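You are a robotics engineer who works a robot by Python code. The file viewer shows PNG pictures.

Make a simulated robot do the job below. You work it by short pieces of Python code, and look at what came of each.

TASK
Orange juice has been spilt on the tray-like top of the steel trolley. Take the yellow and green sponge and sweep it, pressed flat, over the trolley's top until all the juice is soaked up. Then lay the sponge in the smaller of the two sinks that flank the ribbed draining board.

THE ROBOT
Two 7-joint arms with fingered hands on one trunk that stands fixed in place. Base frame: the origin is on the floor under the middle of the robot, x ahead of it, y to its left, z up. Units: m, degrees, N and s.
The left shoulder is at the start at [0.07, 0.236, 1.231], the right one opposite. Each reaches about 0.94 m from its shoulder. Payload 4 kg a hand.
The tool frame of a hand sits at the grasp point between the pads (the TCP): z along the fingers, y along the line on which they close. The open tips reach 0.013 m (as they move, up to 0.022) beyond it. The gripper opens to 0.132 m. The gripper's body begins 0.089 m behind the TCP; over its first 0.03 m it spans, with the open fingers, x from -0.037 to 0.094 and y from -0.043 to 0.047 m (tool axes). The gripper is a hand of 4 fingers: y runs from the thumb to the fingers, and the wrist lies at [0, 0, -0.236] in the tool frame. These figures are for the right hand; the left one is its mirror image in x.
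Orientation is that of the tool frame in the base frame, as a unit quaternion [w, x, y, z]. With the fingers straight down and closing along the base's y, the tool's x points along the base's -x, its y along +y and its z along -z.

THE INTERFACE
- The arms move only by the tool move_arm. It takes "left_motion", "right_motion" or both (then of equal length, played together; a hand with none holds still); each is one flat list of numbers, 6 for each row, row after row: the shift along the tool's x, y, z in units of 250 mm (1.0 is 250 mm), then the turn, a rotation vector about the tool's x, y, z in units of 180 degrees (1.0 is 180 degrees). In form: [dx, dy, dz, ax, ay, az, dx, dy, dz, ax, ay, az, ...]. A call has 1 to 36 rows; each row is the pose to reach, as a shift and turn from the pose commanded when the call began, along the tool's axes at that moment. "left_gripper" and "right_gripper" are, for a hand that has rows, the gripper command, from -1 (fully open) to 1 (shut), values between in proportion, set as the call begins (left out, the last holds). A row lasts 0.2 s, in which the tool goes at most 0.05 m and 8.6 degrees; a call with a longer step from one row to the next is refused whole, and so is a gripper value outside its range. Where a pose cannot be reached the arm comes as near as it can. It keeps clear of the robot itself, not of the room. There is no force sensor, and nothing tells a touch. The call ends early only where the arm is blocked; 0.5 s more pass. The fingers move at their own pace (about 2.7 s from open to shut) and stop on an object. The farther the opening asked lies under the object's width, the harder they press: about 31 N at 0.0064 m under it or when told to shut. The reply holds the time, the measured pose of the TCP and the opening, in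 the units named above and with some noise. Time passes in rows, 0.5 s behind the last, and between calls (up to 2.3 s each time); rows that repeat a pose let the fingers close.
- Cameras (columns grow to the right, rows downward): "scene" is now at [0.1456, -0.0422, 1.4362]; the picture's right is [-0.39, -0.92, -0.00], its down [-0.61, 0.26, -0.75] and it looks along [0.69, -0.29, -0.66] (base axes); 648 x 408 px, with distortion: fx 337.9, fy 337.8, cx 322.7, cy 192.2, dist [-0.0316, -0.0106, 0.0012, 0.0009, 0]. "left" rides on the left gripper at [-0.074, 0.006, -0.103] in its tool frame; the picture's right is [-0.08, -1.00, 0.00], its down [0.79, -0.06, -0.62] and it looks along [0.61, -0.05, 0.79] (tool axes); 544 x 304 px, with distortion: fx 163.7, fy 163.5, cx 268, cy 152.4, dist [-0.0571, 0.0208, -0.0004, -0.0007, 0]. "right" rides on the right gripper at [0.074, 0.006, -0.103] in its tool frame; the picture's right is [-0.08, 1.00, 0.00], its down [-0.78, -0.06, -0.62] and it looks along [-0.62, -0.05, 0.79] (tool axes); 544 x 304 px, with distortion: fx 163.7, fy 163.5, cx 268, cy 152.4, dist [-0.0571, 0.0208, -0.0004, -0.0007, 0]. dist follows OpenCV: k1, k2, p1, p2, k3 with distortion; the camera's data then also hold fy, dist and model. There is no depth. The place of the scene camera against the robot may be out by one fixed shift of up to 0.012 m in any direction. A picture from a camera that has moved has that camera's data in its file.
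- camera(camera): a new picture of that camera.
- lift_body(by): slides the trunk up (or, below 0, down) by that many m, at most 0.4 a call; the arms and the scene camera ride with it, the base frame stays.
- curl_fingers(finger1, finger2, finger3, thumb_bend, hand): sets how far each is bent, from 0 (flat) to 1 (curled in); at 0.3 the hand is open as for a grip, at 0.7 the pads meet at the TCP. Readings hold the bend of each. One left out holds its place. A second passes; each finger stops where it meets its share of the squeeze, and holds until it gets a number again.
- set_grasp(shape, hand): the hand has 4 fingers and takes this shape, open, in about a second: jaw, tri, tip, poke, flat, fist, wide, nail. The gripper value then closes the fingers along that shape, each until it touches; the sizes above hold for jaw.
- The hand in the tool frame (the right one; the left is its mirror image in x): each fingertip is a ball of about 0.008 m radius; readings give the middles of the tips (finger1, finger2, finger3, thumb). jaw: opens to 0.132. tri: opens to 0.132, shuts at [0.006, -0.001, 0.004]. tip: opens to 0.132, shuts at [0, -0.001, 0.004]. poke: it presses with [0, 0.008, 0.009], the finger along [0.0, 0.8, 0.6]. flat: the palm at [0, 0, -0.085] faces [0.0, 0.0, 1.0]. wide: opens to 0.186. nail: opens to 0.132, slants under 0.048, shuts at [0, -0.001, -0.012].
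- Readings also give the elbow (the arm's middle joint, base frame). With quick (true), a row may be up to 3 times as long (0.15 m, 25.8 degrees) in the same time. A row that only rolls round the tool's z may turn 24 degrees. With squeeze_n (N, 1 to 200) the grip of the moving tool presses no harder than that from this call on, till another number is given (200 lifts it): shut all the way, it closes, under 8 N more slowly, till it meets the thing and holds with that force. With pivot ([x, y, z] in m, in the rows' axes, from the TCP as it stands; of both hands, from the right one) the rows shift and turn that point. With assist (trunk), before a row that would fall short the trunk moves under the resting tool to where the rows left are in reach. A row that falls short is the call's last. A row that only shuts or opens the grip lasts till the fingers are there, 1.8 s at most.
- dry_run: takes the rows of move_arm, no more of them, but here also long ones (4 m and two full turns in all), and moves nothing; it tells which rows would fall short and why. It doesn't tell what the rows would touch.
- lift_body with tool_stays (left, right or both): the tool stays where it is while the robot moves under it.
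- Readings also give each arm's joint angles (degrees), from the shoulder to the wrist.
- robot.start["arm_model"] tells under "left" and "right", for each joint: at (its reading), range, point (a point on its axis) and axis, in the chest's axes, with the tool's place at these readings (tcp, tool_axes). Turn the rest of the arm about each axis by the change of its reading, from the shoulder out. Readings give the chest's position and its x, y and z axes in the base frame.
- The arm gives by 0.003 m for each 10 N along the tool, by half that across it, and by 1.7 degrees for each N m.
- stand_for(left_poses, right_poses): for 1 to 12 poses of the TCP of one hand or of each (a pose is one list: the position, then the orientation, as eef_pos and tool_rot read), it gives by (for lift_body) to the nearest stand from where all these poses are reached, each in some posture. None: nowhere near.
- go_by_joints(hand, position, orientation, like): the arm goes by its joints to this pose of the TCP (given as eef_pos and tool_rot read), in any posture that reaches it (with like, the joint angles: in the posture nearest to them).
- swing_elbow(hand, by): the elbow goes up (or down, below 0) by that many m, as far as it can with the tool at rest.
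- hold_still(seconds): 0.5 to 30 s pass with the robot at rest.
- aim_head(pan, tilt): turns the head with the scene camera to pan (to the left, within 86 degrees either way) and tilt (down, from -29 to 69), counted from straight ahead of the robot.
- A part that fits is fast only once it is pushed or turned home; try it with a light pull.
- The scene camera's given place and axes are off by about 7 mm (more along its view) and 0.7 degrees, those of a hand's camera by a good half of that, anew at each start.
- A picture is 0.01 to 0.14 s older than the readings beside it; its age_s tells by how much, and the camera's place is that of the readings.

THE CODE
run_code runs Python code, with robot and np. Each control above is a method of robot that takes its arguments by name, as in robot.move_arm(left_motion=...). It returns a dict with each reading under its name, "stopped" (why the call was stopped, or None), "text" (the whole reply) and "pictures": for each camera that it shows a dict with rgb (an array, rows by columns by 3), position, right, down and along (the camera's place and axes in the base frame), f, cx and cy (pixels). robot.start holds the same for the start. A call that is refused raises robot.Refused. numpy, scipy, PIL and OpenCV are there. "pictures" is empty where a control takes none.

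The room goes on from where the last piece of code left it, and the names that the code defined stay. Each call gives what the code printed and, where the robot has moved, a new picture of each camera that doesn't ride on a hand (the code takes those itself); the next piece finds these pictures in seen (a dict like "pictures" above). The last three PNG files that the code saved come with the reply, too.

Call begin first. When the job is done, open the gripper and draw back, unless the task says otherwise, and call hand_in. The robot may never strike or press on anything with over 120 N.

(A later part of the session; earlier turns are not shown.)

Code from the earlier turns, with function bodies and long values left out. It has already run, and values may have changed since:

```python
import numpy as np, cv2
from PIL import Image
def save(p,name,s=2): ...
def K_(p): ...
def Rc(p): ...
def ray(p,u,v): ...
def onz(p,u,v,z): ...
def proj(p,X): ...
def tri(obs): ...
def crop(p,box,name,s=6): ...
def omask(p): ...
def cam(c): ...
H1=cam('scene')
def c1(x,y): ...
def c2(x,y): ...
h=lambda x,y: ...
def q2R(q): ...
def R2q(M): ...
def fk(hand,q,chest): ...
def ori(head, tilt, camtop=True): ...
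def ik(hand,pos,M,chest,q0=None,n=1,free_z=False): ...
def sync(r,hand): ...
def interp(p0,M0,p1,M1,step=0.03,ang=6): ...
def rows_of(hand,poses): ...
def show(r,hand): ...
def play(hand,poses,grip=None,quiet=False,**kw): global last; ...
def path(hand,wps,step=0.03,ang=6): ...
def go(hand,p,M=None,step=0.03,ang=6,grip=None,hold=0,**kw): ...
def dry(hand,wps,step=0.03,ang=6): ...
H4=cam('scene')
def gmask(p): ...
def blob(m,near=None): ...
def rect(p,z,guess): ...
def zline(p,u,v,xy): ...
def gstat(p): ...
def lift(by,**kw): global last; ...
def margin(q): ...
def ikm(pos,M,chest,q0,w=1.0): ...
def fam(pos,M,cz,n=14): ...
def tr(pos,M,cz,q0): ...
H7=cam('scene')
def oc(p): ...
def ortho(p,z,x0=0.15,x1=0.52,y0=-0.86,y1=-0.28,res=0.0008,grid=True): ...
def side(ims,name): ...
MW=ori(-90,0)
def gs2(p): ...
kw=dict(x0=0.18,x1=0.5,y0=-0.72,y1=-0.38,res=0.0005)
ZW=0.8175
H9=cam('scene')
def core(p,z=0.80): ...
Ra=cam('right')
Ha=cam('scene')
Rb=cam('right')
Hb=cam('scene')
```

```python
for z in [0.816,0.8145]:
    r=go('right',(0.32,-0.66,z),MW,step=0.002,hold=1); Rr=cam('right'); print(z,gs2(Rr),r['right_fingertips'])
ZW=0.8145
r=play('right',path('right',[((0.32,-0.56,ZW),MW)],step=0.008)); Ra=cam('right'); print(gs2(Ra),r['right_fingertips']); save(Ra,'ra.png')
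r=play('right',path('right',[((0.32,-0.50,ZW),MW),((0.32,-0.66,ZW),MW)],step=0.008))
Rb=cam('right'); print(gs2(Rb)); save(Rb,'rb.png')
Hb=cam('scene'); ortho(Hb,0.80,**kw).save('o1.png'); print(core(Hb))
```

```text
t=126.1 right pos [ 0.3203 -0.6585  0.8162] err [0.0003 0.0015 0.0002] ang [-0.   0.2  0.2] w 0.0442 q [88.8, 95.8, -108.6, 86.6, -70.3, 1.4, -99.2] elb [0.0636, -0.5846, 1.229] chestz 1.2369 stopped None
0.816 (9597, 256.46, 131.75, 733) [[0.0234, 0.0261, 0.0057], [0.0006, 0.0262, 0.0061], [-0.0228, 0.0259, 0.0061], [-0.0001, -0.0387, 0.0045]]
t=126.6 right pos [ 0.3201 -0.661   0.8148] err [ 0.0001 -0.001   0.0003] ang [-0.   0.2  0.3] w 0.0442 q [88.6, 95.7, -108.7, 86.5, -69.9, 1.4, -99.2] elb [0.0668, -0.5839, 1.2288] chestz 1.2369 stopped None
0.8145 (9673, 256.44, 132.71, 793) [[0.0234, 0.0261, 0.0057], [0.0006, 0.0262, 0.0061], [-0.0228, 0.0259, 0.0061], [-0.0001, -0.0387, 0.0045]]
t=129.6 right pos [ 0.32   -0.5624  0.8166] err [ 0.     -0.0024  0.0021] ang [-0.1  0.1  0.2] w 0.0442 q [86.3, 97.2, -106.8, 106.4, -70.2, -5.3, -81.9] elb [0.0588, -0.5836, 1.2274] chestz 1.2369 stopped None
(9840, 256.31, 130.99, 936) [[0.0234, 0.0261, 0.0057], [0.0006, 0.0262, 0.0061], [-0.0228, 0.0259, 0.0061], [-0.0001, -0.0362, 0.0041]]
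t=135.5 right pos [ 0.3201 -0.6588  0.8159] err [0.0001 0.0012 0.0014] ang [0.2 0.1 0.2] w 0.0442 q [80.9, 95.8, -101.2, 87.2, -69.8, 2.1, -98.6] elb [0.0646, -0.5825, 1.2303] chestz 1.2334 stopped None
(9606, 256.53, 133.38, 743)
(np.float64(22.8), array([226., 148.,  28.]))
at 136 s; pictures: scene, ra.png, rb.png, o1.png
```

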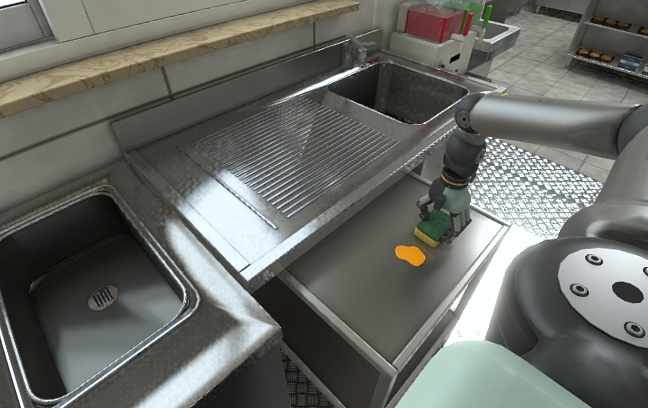

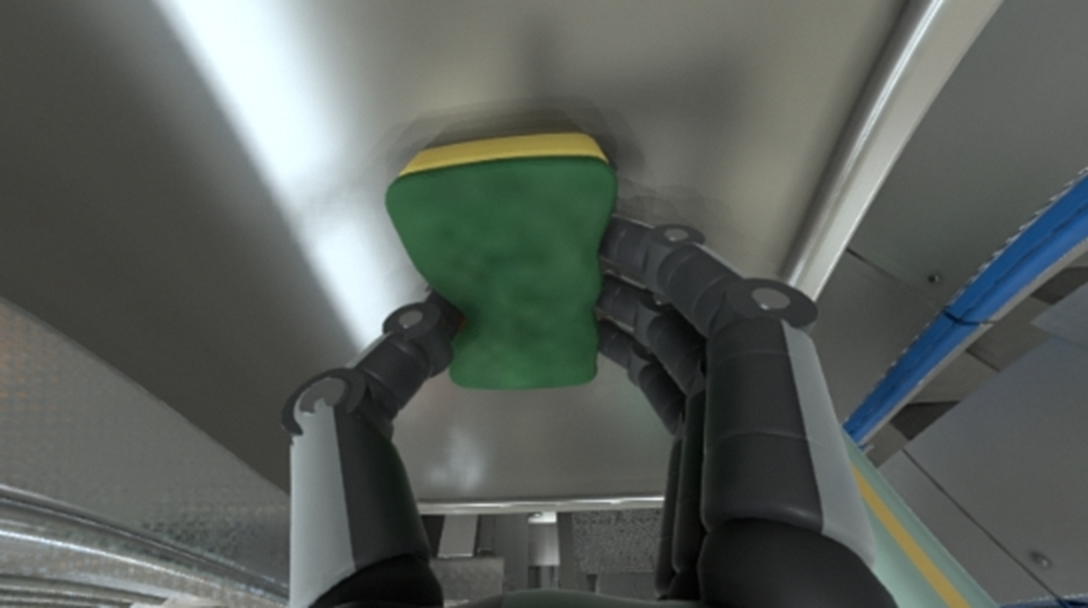

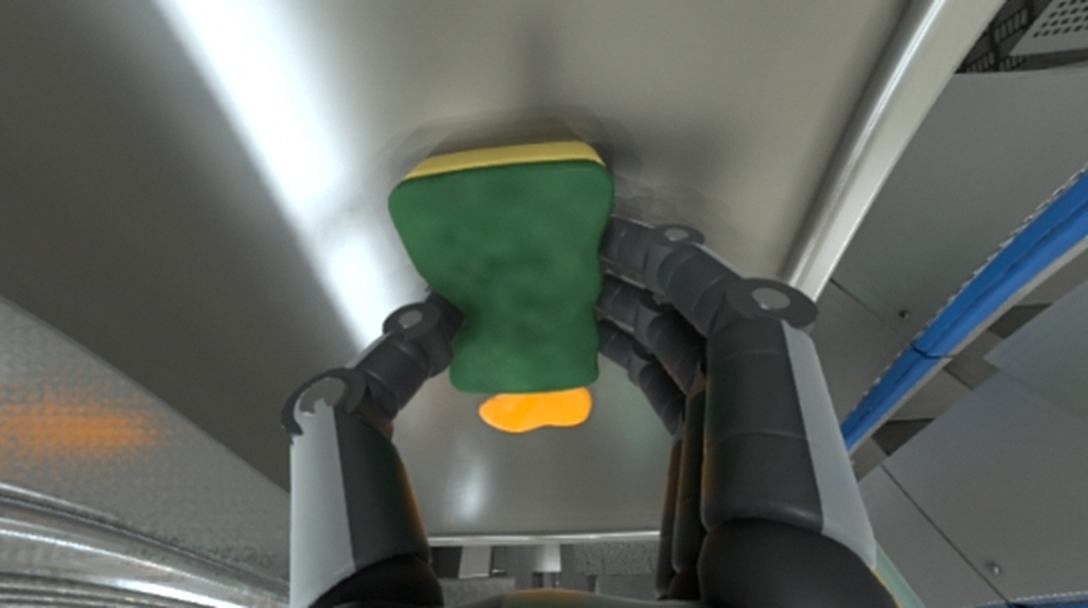

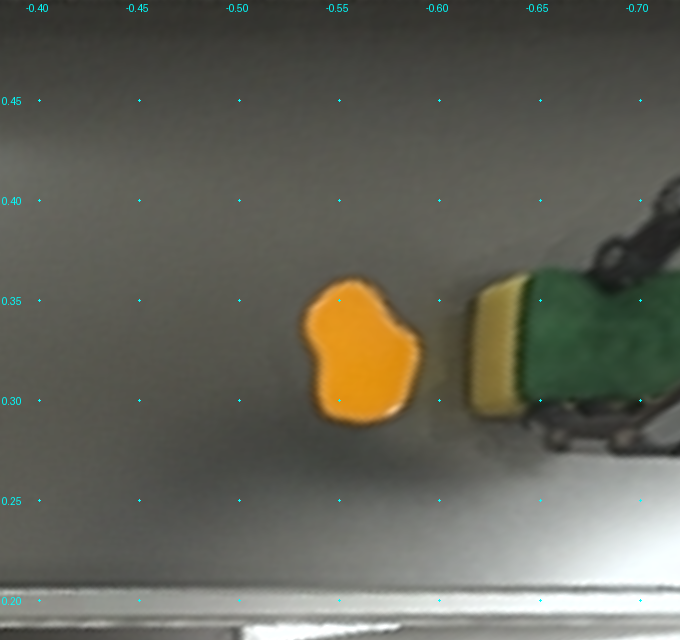

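```python
r=play('right',path('right',[((0.32,-0.66,0.85),MW),((0.325,-0.475,0.85),MW)],step=0.015))
r=robot.hold_still(seconds=0.5)
Mt=ori(-90,15)
r=go('right',(0.325,-0.49,0.855),Mt,step=0.01,ang=4,hold=2)
Ra=cam('right'); save(Ra,'ra.png'); crop(Ra,(200,0,340,110),'c1.png',8)
Hb=cam('scene'); crop(Hb,(340,215,460,315),'c2.png',8)
```

```text
t=139.2 right pos [ 0.326  -0.4748  0.8506] err [0.001  0.0002 0.0006] ang [0.1 0.2 0.2] w 0.0441 q [79.0, 94.5, -93.3, 121.9, -77.5, -6.7, -63.5] elb [0.0763, -0.584, 1.2281] chestz 1.2334 stopped None
t=143.8 right pos [ 0.3259 -0.4895  0.8557] err [0.0009 0.0005 0.0007] ang [0.2 0.  0.2] w 0.0441 q [-27.3, 108.2, -0.7, 128.3, -67.3, -15.2, -47.0] elb [0.1468, -0.5648, 1.3149] chestz 1.2325 stopped None
at 144 s; pictures: scene, ra.png, c1.png, c2.png
```

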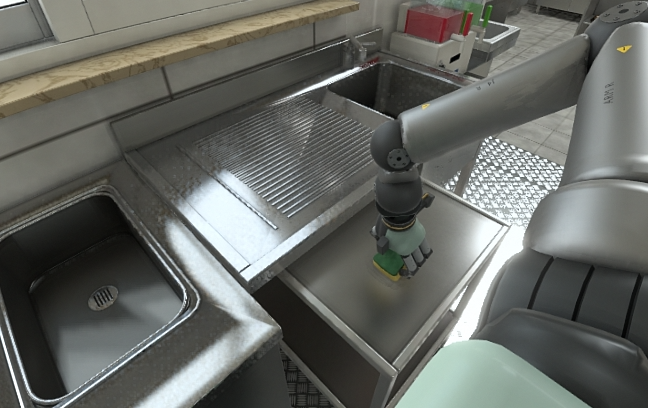

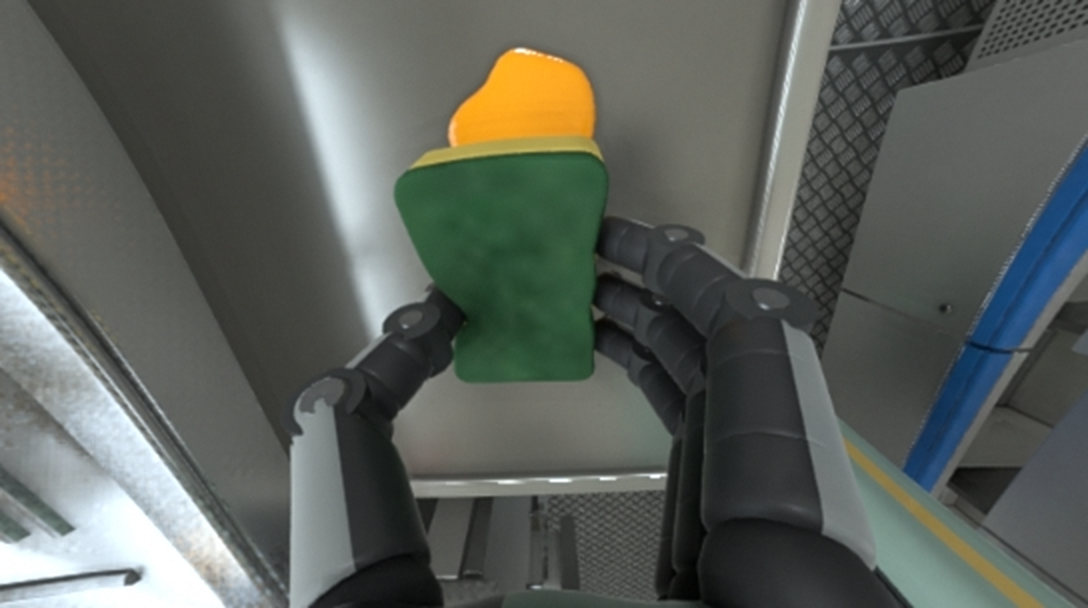

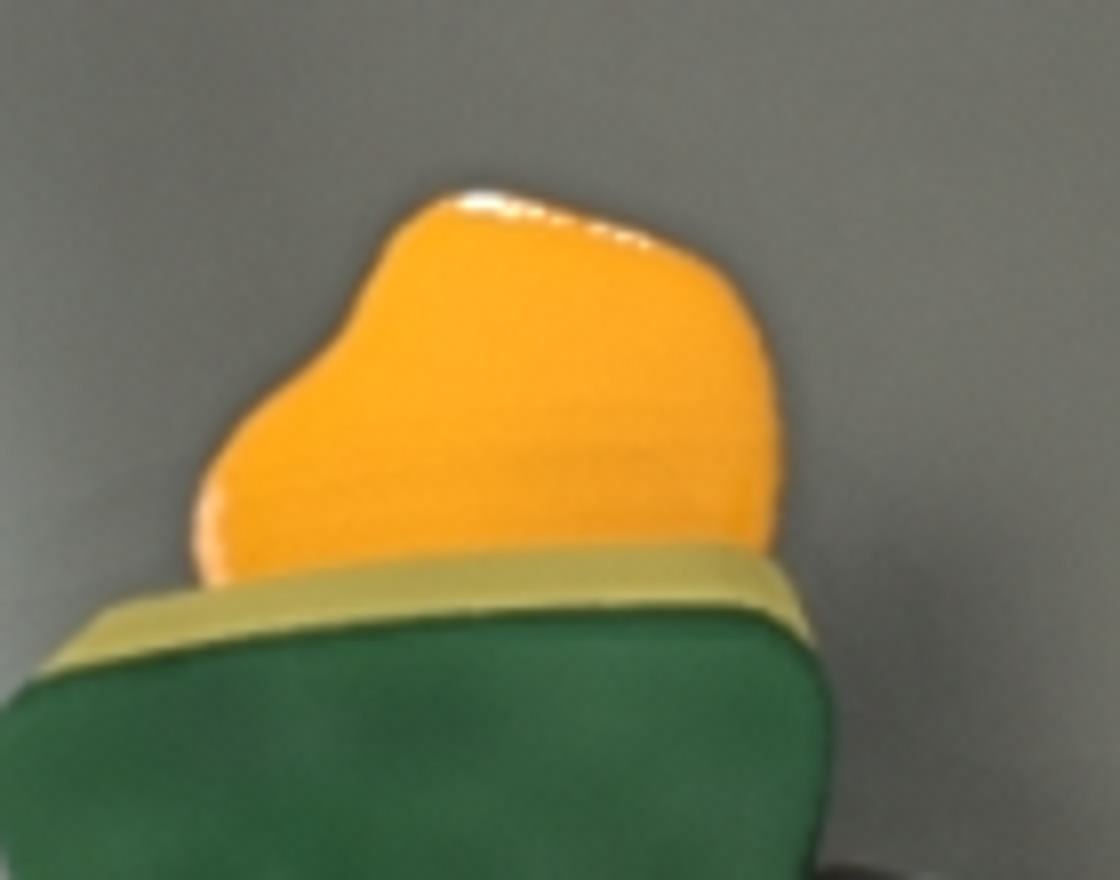

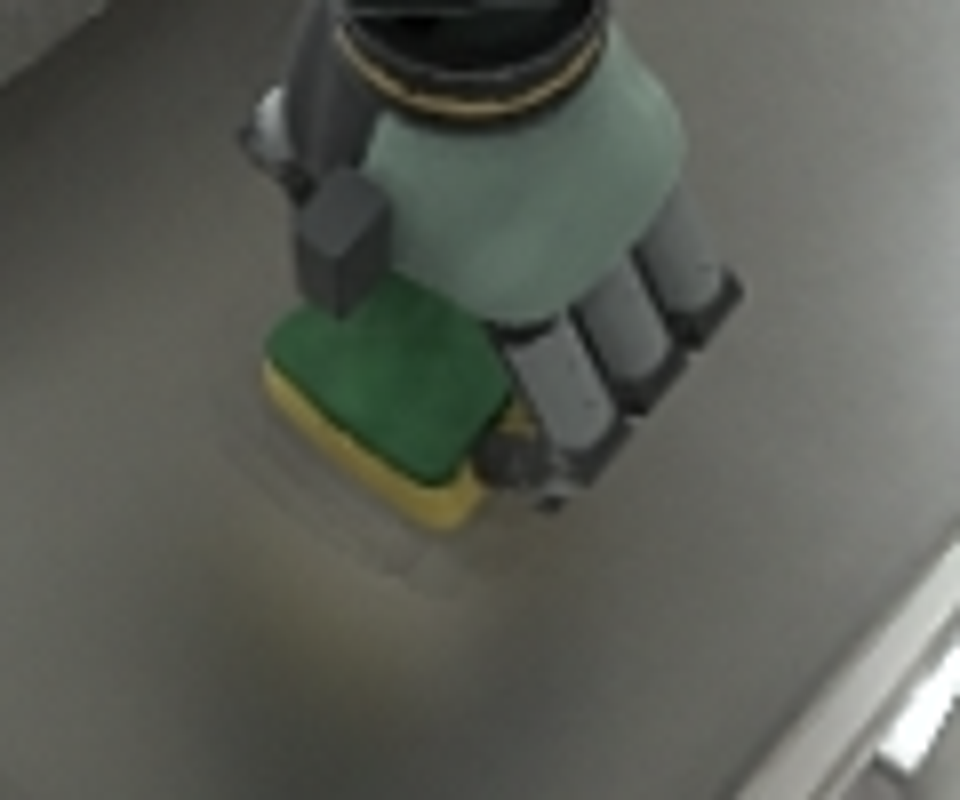

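```python
Hbefore=None
r=play('right',path('right',[((0.32,-0.555,0.85),MW),((0.32,-0.555,ZW),MW)],step=0.008,ang=4))
r=robot.hold_still(seconds=6); show(r,'right')
r=play('right',path('right',[((0.32,-0.66,ZW),MW)],step=0.008))
Ha=cam('scene'); print('after dwell',core(Ha))
w=[]
for k in range(3): w+=[((0.32,-0.49,ZW),MW),((0.32,-0.63,ZW),MW)]
w+=[((0.32,-0.56,ZW),MW)]
for k in range(3): w+=[((0.375,-0.56,ZW),MW),((0.275,-0.56,ZW),MW)]
w+=[((0.32,-0.56,ZW),MW),((0.32,-0.66,ZW),MW)]
r=play('right',path('right',w,step=0.02))
Hb=cam('scene'); print('after brisk',core(Hb)); side([ortho(Ha,0.80,**kw),ortho(Hb,0.80,**kw)],'o1.png')
Rb=cam('right'); print(gs2(Rb)); save(Rb,'rb.png')
```

```text
t=147.0 right pos [ 0.3203 -0.555   0.8171] err [0.0003 0.     0.0026] ang [-0.   0.2  0.2] w 0.0437 q [-3.5, 106.3, -33.9, 110.5, -49.7, 3.3, -73.0] elb [0.1, -0.5732, 1.3114] chestz 1.2321 stopped None
t=153.0 right pos [ 0.3205 -0.5551  0.8168] err [ 0.0005 -0.0001  0.0023] ang [-0.   0.2  0.2] w 0.0437 q [-3.4, 106.3, -34.0, 110.5, -49.7, 3.3, -73.0] elb [0.1034, -0.5748, 1.3123] chestz 1.2319 stopped None
t=156.2 right pos [ 0.3223 -0.6588  0.8169] err [0.0023 0.0012 0.0024] ang [0.1 0.2 0.2] w 0.0437 q [-6.9, 104.8, -33.9, 91.1, -48.9, 14.1, -87.5] elb [0.1024, -0.5764, 1.2983] chestz 1.2319 stopped None
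after dwell (np.float64(22.8), array([226., 148.,  28.]))
t=163.8 right pos [ 0.3211 -0.5132  0.8156] err [ 0.0011 -0.0032  0.0011] ang [-0.3  0.2  0.2] w 0.0437 q [-3.1, 103.5, -30.3, 116.6, -54.4, -2.0, -67.4] elb [0.0989, -0.5778, 1.2947] chestz 1.2319 stopped None
t=171.9 right pos [ 0.3568 -0.5601  0.8158] err [ 0.0018 -0.0001  0.0013] ang [-0.2 -0.  -0. ] w 0.044 q [-11.2, 97.9, -17.0, 103.4, -60.5, 1.0, -76.6] elb [0.1097, -0.5804, 1.2684] chestz 1.2364 stopped None
t=174.6 right pos [ 0.3204 -0.6599  0.8163] err [0.0004 0.0001 0.0018] ang [-0.1  0.1  0.1] w 0.044 q [-8.2, 105.2, -33.9, 91.4, -47.1, 14.2, -86.8] elb [0.1067, -0.5739, 1.3059] chestz 1.2364 stopped None
after brisk (np.float64(22.9), array([225., 148.,  28.]))
(9627, 256.59, 133.51, 754)
at 175 s; pictures: scene, o1.png, rb.png
```

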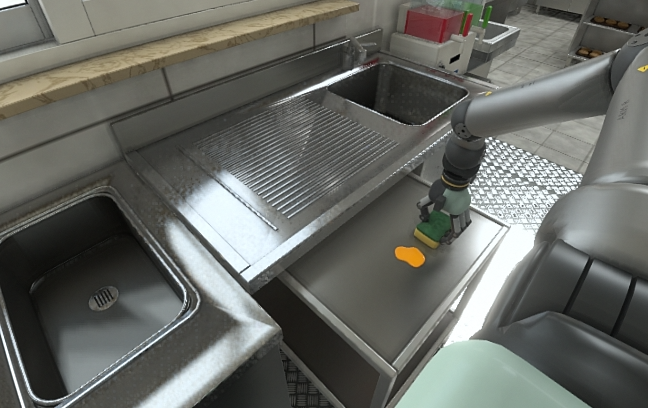

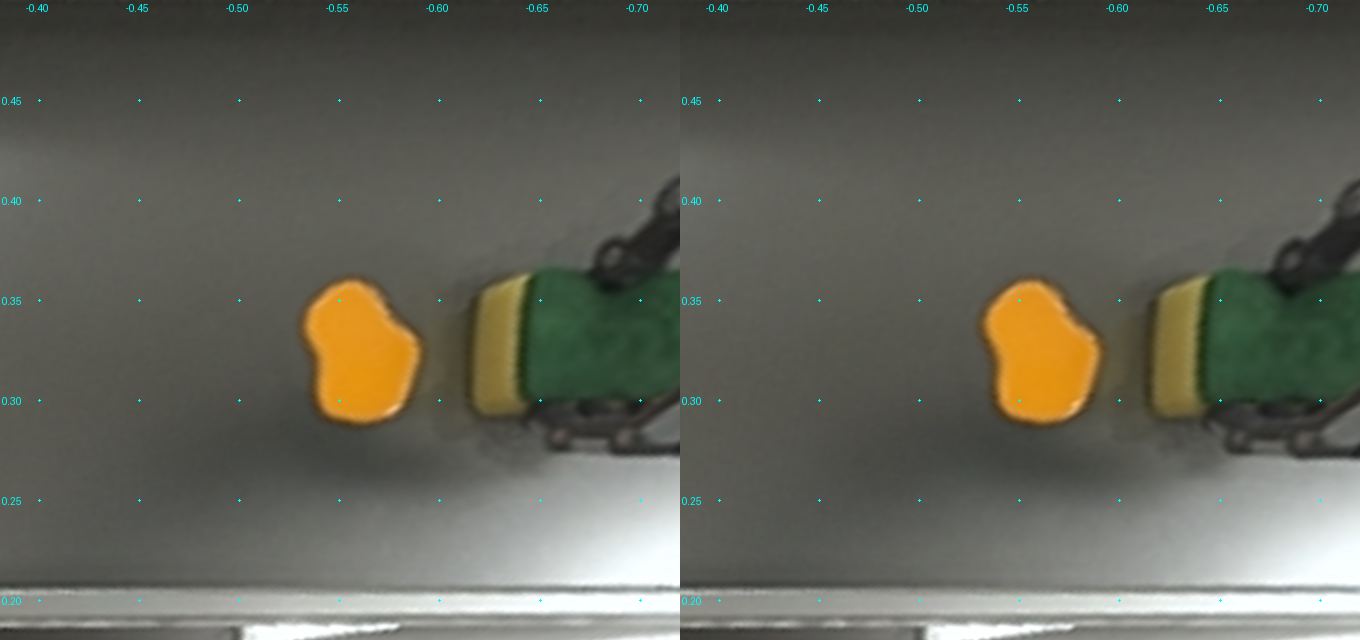

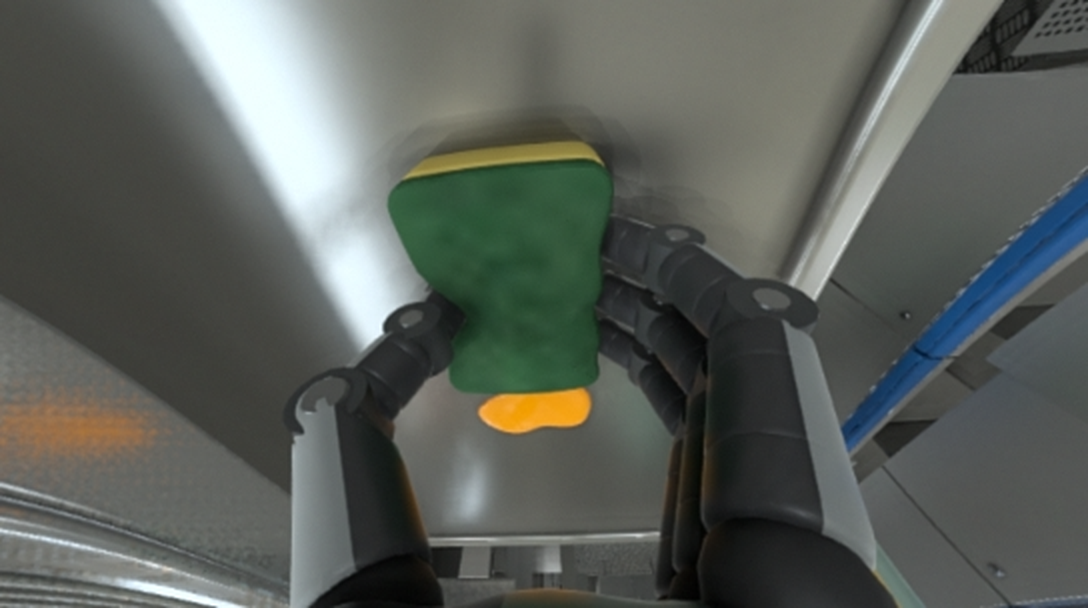

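```python
r=go('right',(0.32,-0.66,0.821),MW,step=0.003,hold=1)
r=go('right',(0.32,-0.66,0.821),MW,grip=-0.45,hold=5)
r=go('right',(0.325,-0.66,0.875),MW,step=0.01,hold=1)
Ra=cam('right'); g=(0.325,-0.66,0.83)
for z in [0.825,0.83,0.835]: print(rect(Ra,z,g))
Ha=cam('scene'); print(rect(Ha,0.83,g)); save(Ra,'ra.png')
```

```text
t=176.2 right pos [ 0.3199 -0.6592  0.8214] err [-0.0001  0.0008  0.0004] ang [-0.2 -0.  -0. ] w 0.0441 q [-7.6, 106.0, -34.4, 92.0, -47.1, 14.4, -86.3] elb [0.1061, -0.5718, 1.3102] chestz 1.2364 stopped None
t=178.3 right pos [ 0.3198 -0.6591  0.8213] err [-0.0002  0.0009  0.0003] ang [-0.2 -0.  -0. ] w 0.0948 q [-7.6, 106.0, -34.4, 92.0, -47.1, 14.4, -86.3] elb [0.1061, -0.5718, 1.3102] chestz 1.2364 stopped None
t=179.9 right pos [ 0.324  -0.6591  0.8759] err [-0.001   0.0009  0.0009] ang [-0.2 -0.  -0. ] w 0.0948 q [-3.0, 112.7, -36.5, 95.4, -48.6, 19.0, -84.3] elb [0.1009, -0.5635, 1.3511] chestz 1.2364 stopped None
(array([ 323.6, -663.7]), 95.0, 64.7, 89.2)
(array([ 323.4, -666. ]), 91.9, 62.6, 89.2)
(array([ 323.3, -668.3]), 88.8, 60.5, 89.2)
(array([ 317.6, -662.1]), 90.1, 60.2, 89.4)
at 180 s; pictures: scene, ra.png
```

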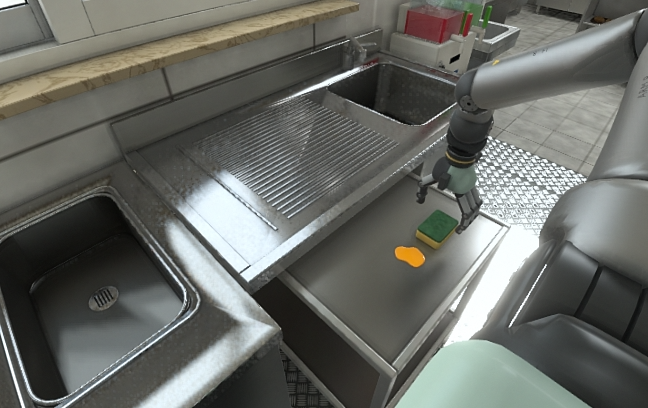

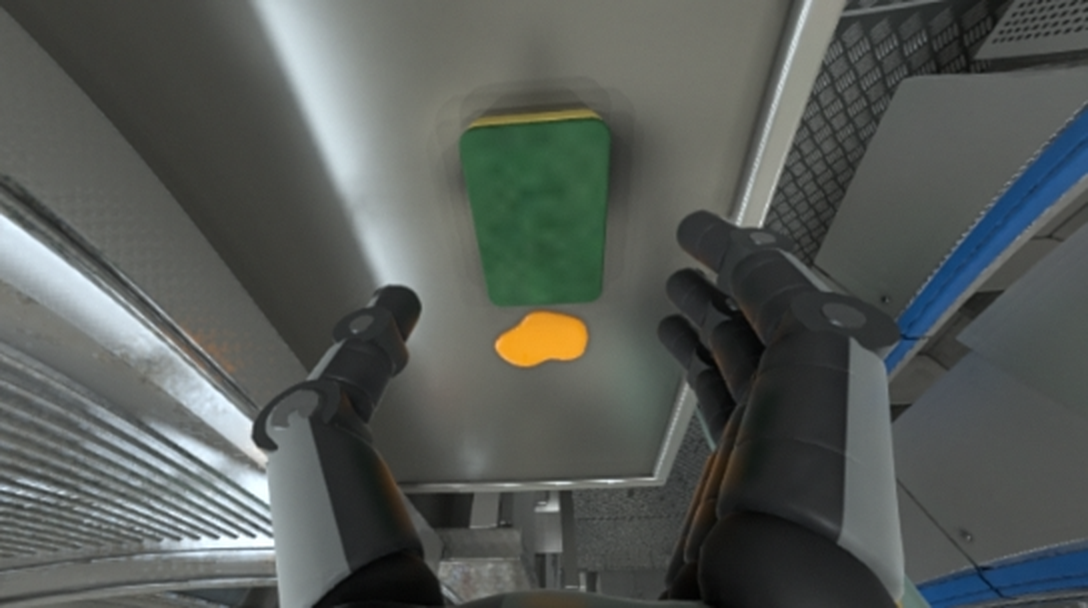

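```python
PX=0.327
r=go('right',(PX,-0.663,0.875),MW,grip=0.82,hold=8); print(r['right_fingertips'])
for z in [0.848,0.84,0.835,0.831,0.827]:
    r=go('right',(PX,-0.663,z),MW,step=0.005,hold=2); print(z,r['right_fingertips'])
    if r['right_eef_pos'][2]-z>0.005: break
Ra=cam('right'); save(Ra,'ra.png')
Ha=cam('scene'); crop(Ha,(385,185,485,275),'c2.png',9)
```

```text
t=182.2 right pos [ 0.3277 -0.6621  0.8753] err [0.0007 0.0009 0.0003] ang [-0.2 -0.  -0. ] w 0.0128 q [-3.8, 112.3, -35.6, 94.4, -48.9, 19.3, -84.8] elb [0.104, -0.564, 1.3507] chestz 1.2364 stopped None
[[0.0229, 0.012, 0.0051], [0.0, 0.0122, 0.0055], [-0.0232, 0.0126, 0.0048], [0.0005, -0.0154, 0.0033]]
t=183.9 right pos [ 0.3273 -0.6639  0.8468] err [ 0.0003 -0.0009 -0.0012] ang [-0.2 -0.  -0. ] w 0.0127 q [-6.8, 108.9, -33.8, 92.6, -48.4, 16.9, -85.6] elb [0.1072, -0.5711, 1.3283] chestz 1.2364 stopped None
0.848 [[0.0232, 0.014, 0.0049], [0.0, 0.0138, 0.005], [-0.0228, 0.014, 0.0049], [0.0001, -0.0159, 0.0033]]
t=184.8 right pos [ 0.3262 -0.6626  0.8392] err [-0.0008  0.0004 -0.0008] ang [-0.2 -0.  -0. ] w 0.0127 q [-7.7, 107.8, -33.1, 91.9, -48.3, 16.2, -86.0] elb [0.1094, -0.5703, 1.3246] chestz 1.2364 stopped None
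0.84 [[0.0232, 0.014, 0.0049], [0.0, 0.0138, 0.005], [-0.0228, 0.014, 0.0049], [0.0001, -0.0159, 0.0033]]
t=185.9 right pos [ 0.3271 -0.6626  0.8372] err [0.0001 0.0004 0.0022] ang [-0.2 -0.  -0. ] w 0.0125 q [-8.3, 107.3, -32.5, 91.5, -48.4, 16.0, -86.3] elb [0.1081, -0.5716, 1.3156] chestz 1.2364 stopped None
0.835 [[0.0232, 0.014, 0.0049], [0.0, 0.0138, 0.005], [-0.0228, 0.014, 0.0049], [0.0001, -0.0159, 0.0033]]
t=186.8 right pos [ 0.3271 -0.6621  0.8336] err [0.0001 0.0009 0.0026] ang [-0.2  0.1 -0. ] w 0.0096 q [-8.7, 106.8, -32.1, 91.1, -48.4, 15.7, -86.5] elb [0.1104, -0.5742, 1.3152] chestz 1.2369 stopped None
0.831 [[0.0232, 0.014, 0.0049], [0.0, 0.0138, 0.005], [-0.0228, 0.014, 0.0049], [-0.0008, -0.0149, 0.0046]]
t=187.7 right pos [ 0.3268 -0.6639  0.8312] err [-0.0002 -0.0009  0.0042] ang [-0.2  0.1  0.1] w 0.0133 q [-9.3, 106.4, -31.6, 90.8, -48.5, 15.4, -86.7] elb [0.1072, -0.5746, 1.3118] chestz 1.237 stopped None
0.827 [[0.0232, 0.014, 0.0049], [0.0, 0.0138, 0.005], [-0.0228, 0.014, 0.0049], [0.0004, -0.0151, 0.003]]
at 188 s; pictures: scene, ra.png, c2.png
```

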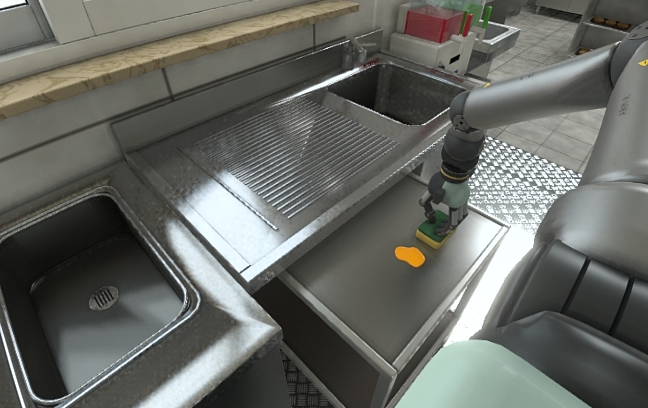

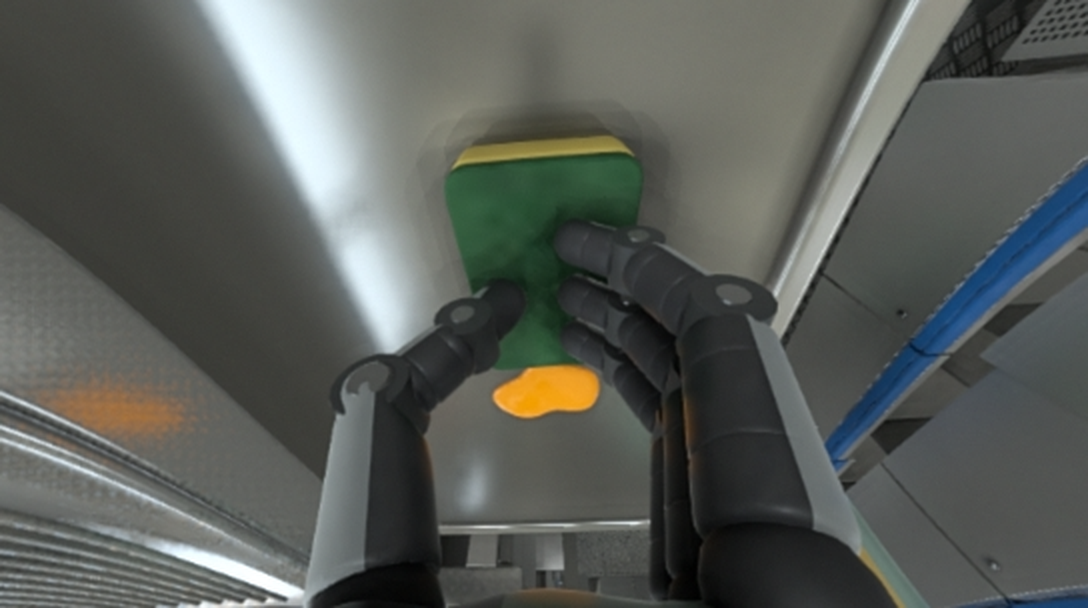

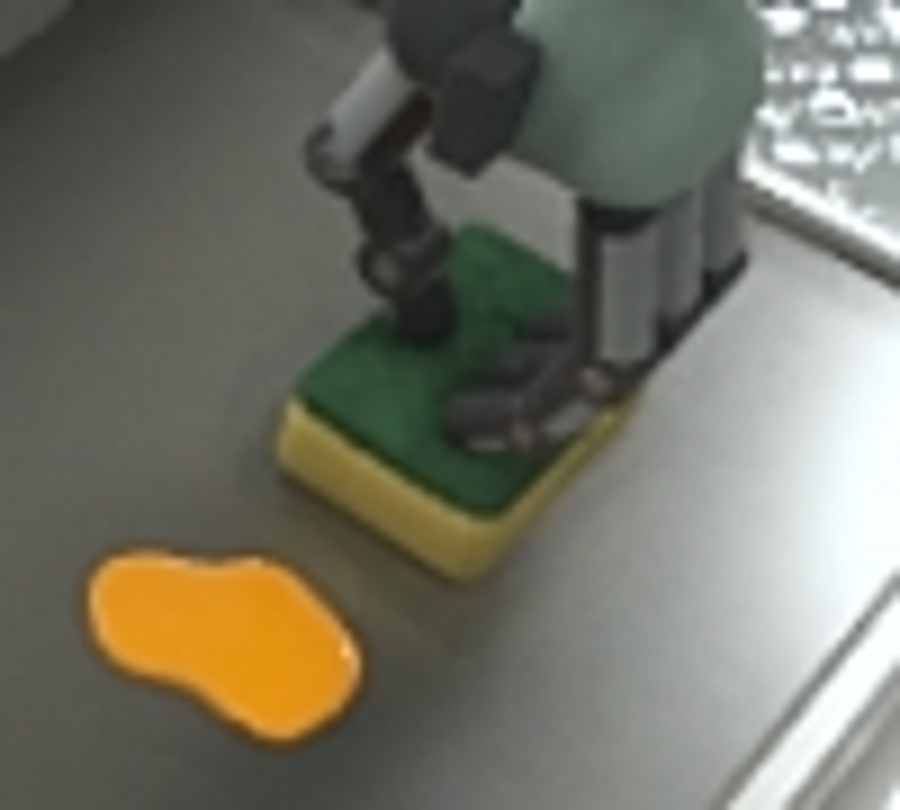

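```python
ZP=0.826
print(gs2(Ra))
r=play('right',path('right',[((PX,-0.62,ZP),MW)],step=0.006)); Rr=cam('right'); print(gs2(Rr))
r=play('right',path('right',[((PX,-0.49,ZP),MW)],step=0.01)); Rr=cam('right'); print(gs2(Rr)); save(Rr,'ra.png')
r=play('right',path('right',[((PX,-0.663,ZP),MW)],step=0.01)); Rr=cam('right'); print(gs2(Rr)); save(Rr,'rb.png')
Hb=cam('scene'); print(core(Hb)); ortho(Hb,0.80,**kw).save('o1.png')
```

```text
(5254, 267.14, 115.18, 628)
t=189.8 right pos [ 0.3284 -0.6224  0.8309] err [ 0.0014 -0.0024  0.0049] ang [-0.6 -0.2 -0. ] w 0.0118 q [-6.7, 107.6, -32.9, 99.3, -48.2, 10.8, -80.6] elb [0.1045, -0.5705, 1.3205] chestz 1.2369 stopped None
(5102, 266.79, 112.35, 1080)
t=192.8 right pos [ 0.3283 -0.4922  0.8291] err [ 0.0013 -0.0022  0.0031] ang [-0.5 -0.2  0.2] w 0.0128 q [-7.0, 103.4, -23.6, 119.4, -56.8, -3.1, -63.4] elb [0.1063, -0.5746, 1.3008] chestz 1.2369 stopped None
(5322, 267.28, 113.81, 1190)
t=196.9 right pos [ 0.3269 -0.6601  0.8303] err [-0.0001  0.0029  0.0043] ang [ 0.2  0.  -0. ] w 0.013 q [-8.5, 106.0, -31.8, 91.0, -49.0, 15.3, -86.8] elb [0.1074, -0.5731, 1.3152] chestz 1.2368 stopped None
(4988, 266.83, 118.7, 392)
(np.float64(23.0), array([225., 147.,  27.]))
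at 197 s; pictures: scene, ra.png, rb.png, o1.png
```

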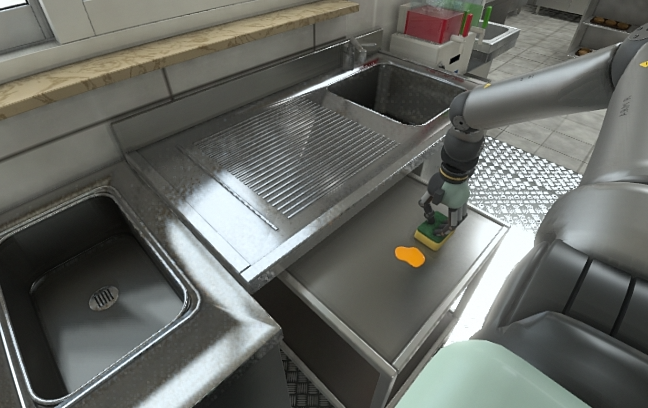

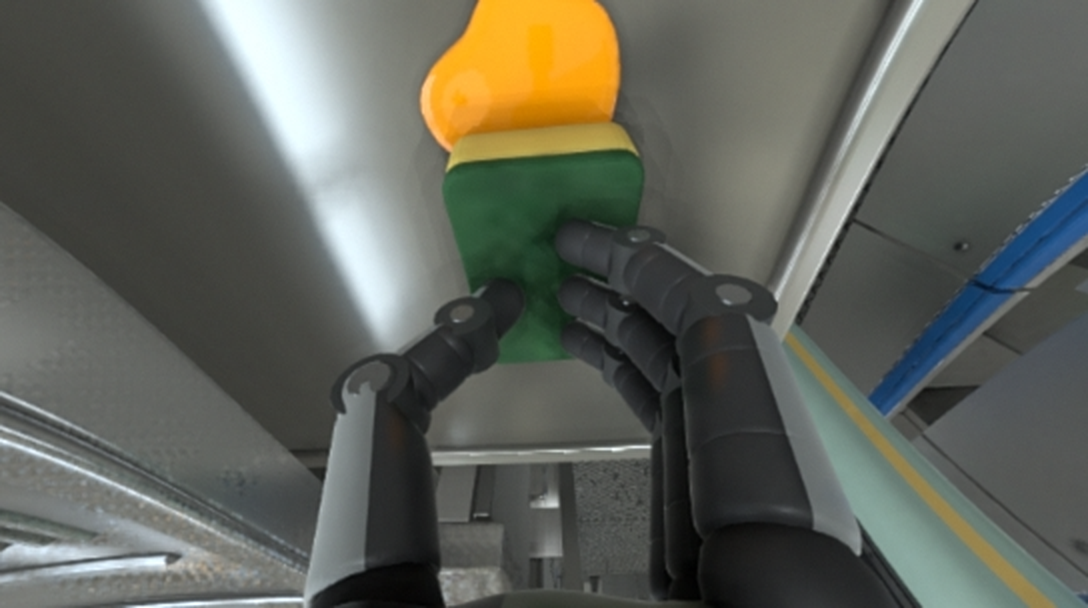

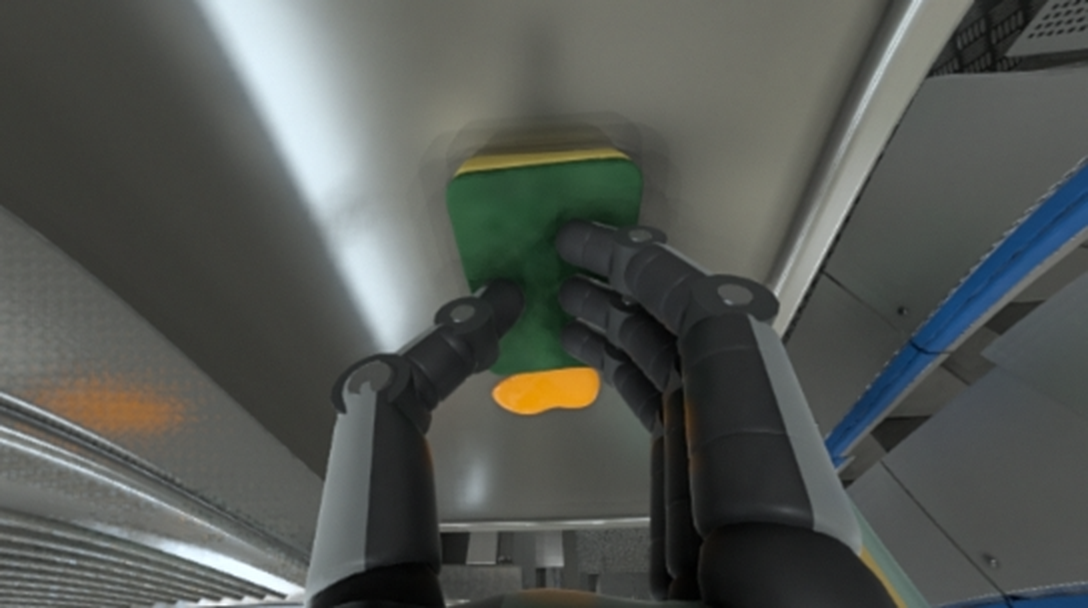

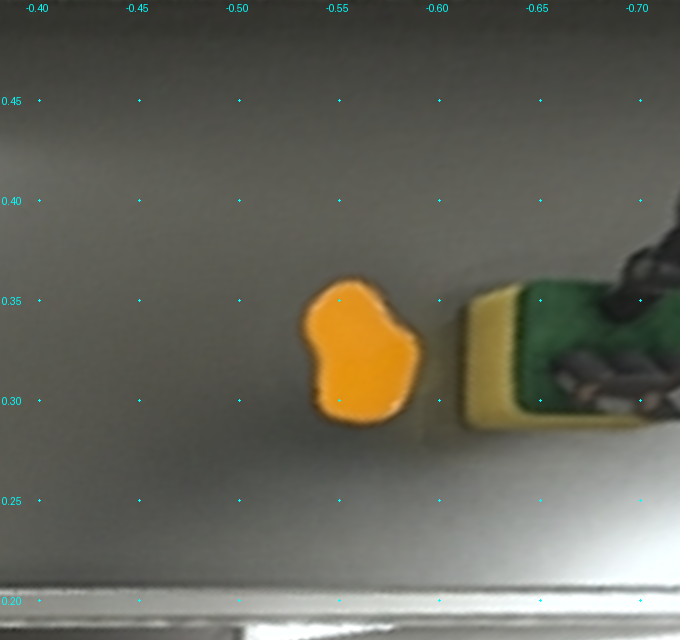

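```python
r=go('right',(PX,-0.661,ZP),MW)
r=go('right',(PX,-0.661,0.88),MW,step=0.008)
r=go('right',(0.35,-0.72,0.92),ori(-90,10),step=0.015,ang=3,grip=-1,hold=8)
S1=cam('right'); save(S1,'s1.png')
kw2=dict(x0=0.17,x1=0.85,y0=-0.86,y1=-0.28,res=0.001)
Hs=cam('scene')
def orng(im):
    a=cv2.GaussianBlur(np.array(im).astype(np.float32),(0,0),1.5); d=(a[...,0]-a[...,2])/(a.sum(2)/3+15)
    return Image.fromarray(cv2.applyColorMap(np.clip(d*500+30,0,255).astype(np.uint8),cv2.COLORMAP_INFERNO)[...,::-1])
o1=ortho(S1,0.80,**kw2); side([o1,orng(ortho(S1,0.80,grid=False,**kw2))],'o1.png')
```

```text
t=197.5 right pos [ 0.3281 -0.6588  0.8303] err [0.0011 0.0022 0.0043] ang [ 0.1 -0.1 -0. ] w 0.0126 q [-8.5, 106.0, -31.7, 91.3, -49.1, 15.0, -86.6] elb [0.1074, -0.5731, 1.3152] chestz 1.2368 stopped None
t=199.4 right pos [ 0.3267 -0.6615  0.8809] err [-0.0003 -0.0005  0.0009] ang [-0.2 -0.  -0. ] w 0.0112 q [-2.6, 112.9, -36.1, 95.1, -49.4, 19.4, -84.7] elb [0.0997, -0.5656, 1.3506] chestz 1.2345 stopped None
t=202.0 right pos [ 0.349  -0.7207  0.9197] err [-0.001  -0.0007 -0.0003] ang [ 0.3 -0.  -0.1] w 0.1319 q [-9.1, 115.6, -28.3, 89.0, -52.4, 16.0, -86.6] elb [0.1197, -0.5568, 1.3694] chestz 1.2345 stopped None
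at 202 s; pictures: scene, s1.png, o1.png
```

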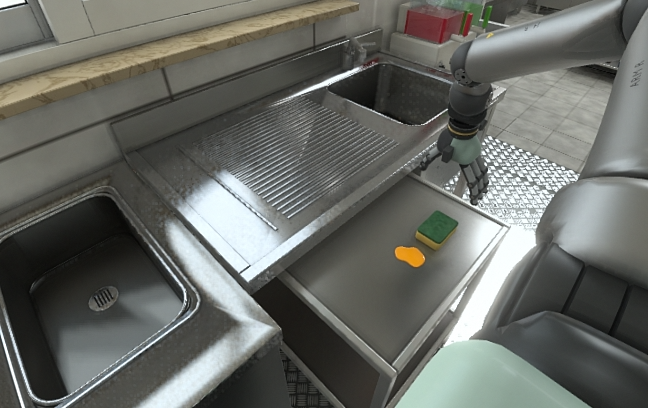

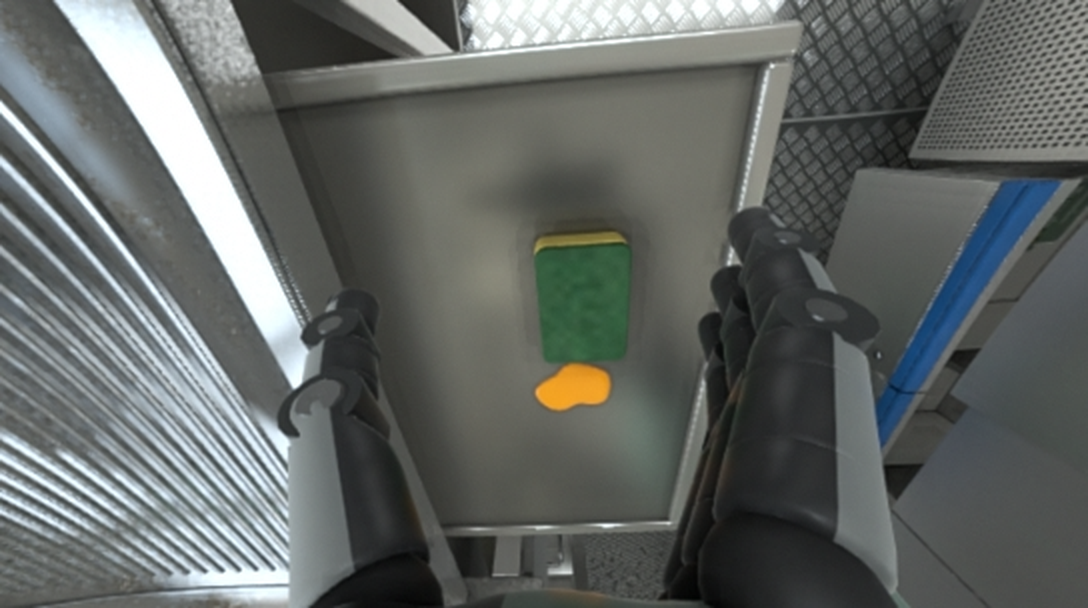

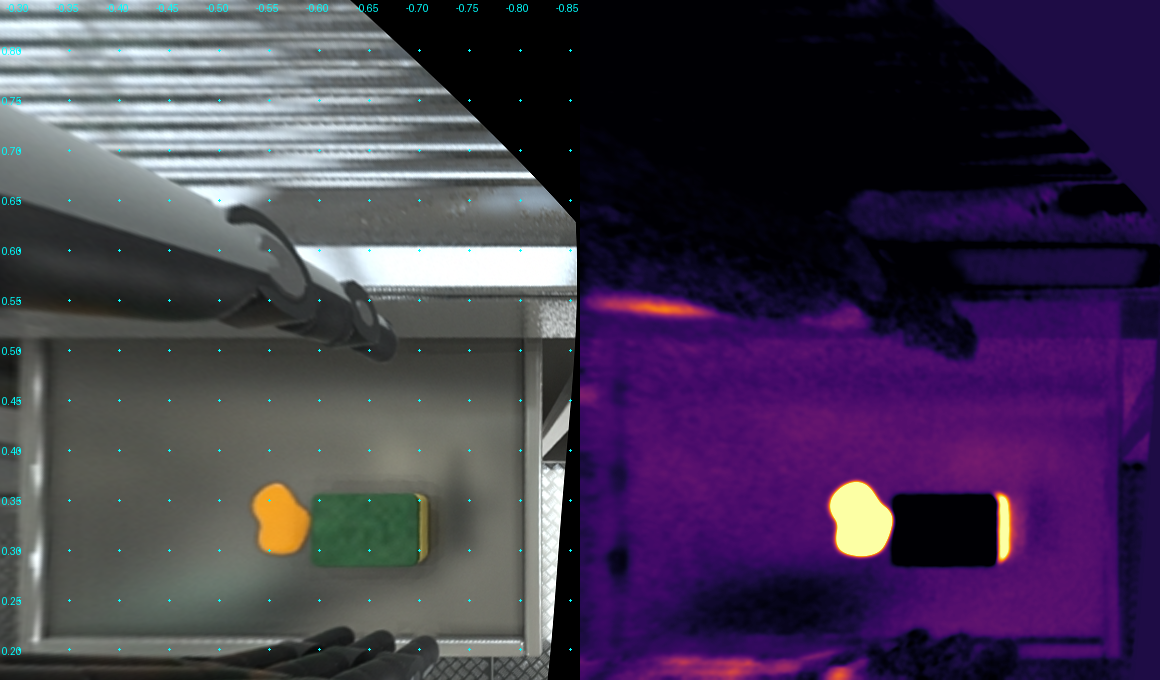

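```python
g=(0.325,-0.66,0.83); print(rect(S1,0.832,g),rect(Hs,0.83,g))
def scol(p):
    m=blob(gmask(p),proj(p,g)[0]); m=cv2.erode(m.astype(np.uint8),np.ones((5,5),np.uint8))>0
    return p['rgb'][m].mean(0).round(1)
print('sponge colour',scol(Hs))
r=go('right',(PX,-0.661,0.875),MW,step=0.015,ang=3,grip=0.82,hold=10)
r=play('right',path('right',[((PX,-0.661,0.832),MW),((PX,-0.558,0.832),MW),((PX,-0.56,0.832),MW),((PX,-0.56,0.86),MW)],step=0.007))
robot.hold_still(seconds=8)
Ra=cam('right'); save(Ra,'ra.png')
for k in range(3):
    r=play('right',path('right',[((PX,-0.56,0.825),MW),((PX,-0.56,0.825),MW),((PX,-0.56,0.852),MW)],step=0.006),quiet=True)
    robot.hold_still(seconds=3)
r=play('right',path('right',[((PX,-0.56,0.832),MW),((PX,-0.663,0.832),MW),((PX,-0.661,0.832),MW),((PX,-0.661,0.88),MW)],step=0.007))
Hb=cam('scene'); print(core(Hb),'sponge colour',scol(Hb)); ortho(Hb,0.80,**kw).save('o1.png')
Rb=cam('right'); save(Rb,'rb.png')
```

```text
(array([ 323.5, -663. ]), 90.9, 61.0, -89.9) (array([ 316.3, -658.7]), 90.8, 60.2, 89.0)
sponge colour [53.8 88.  60.4]
t=205.3 right pos [ 0.3276 -0.6608  0.8745] err [ 0.0006  0.0002 -0.0005] ang [-0.1 -0.2 -0.1] w 0.0123 q [-3.0, 112.1, -35.9, 94.8, -49.2, 18.8, -84.6] elb [0.0998, -0.5635, 1.3472] chestz 1.2345 stopped None
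t=211.2 right pos [ 0.3268 -0.5601  0.8594] err [-0.0002 -0.0001 -0.0006] ang [-0.1 -0.1 -0.1] w 0.0111 q [-1.0, 111.6, -33.7, 112.3, -50.2, 7.8, -71.2] elb [0.0988, -0.5663, 1.3489] chestz 1.2345 stopped None
t=241.5 right pos [ 0.3275 -0.6599  0.8797] err [ 0.0005  0.0011 -0.0003] ang [ 0.   0.  -0.2] w 0.0097 q [-3.1, 113.3, -35.9, 95.0, -49.0, 20.0, -84.4] elb [0.1007, -0.5621, 1.3508] chestz 1.2331 stopped None
(np.float64(22.6), array([226., 148.,  28.])) sponge colour [53.7 86.9 60.2]
at 242 s; pictures: scene, ra.png, o1.png, rb.png
```

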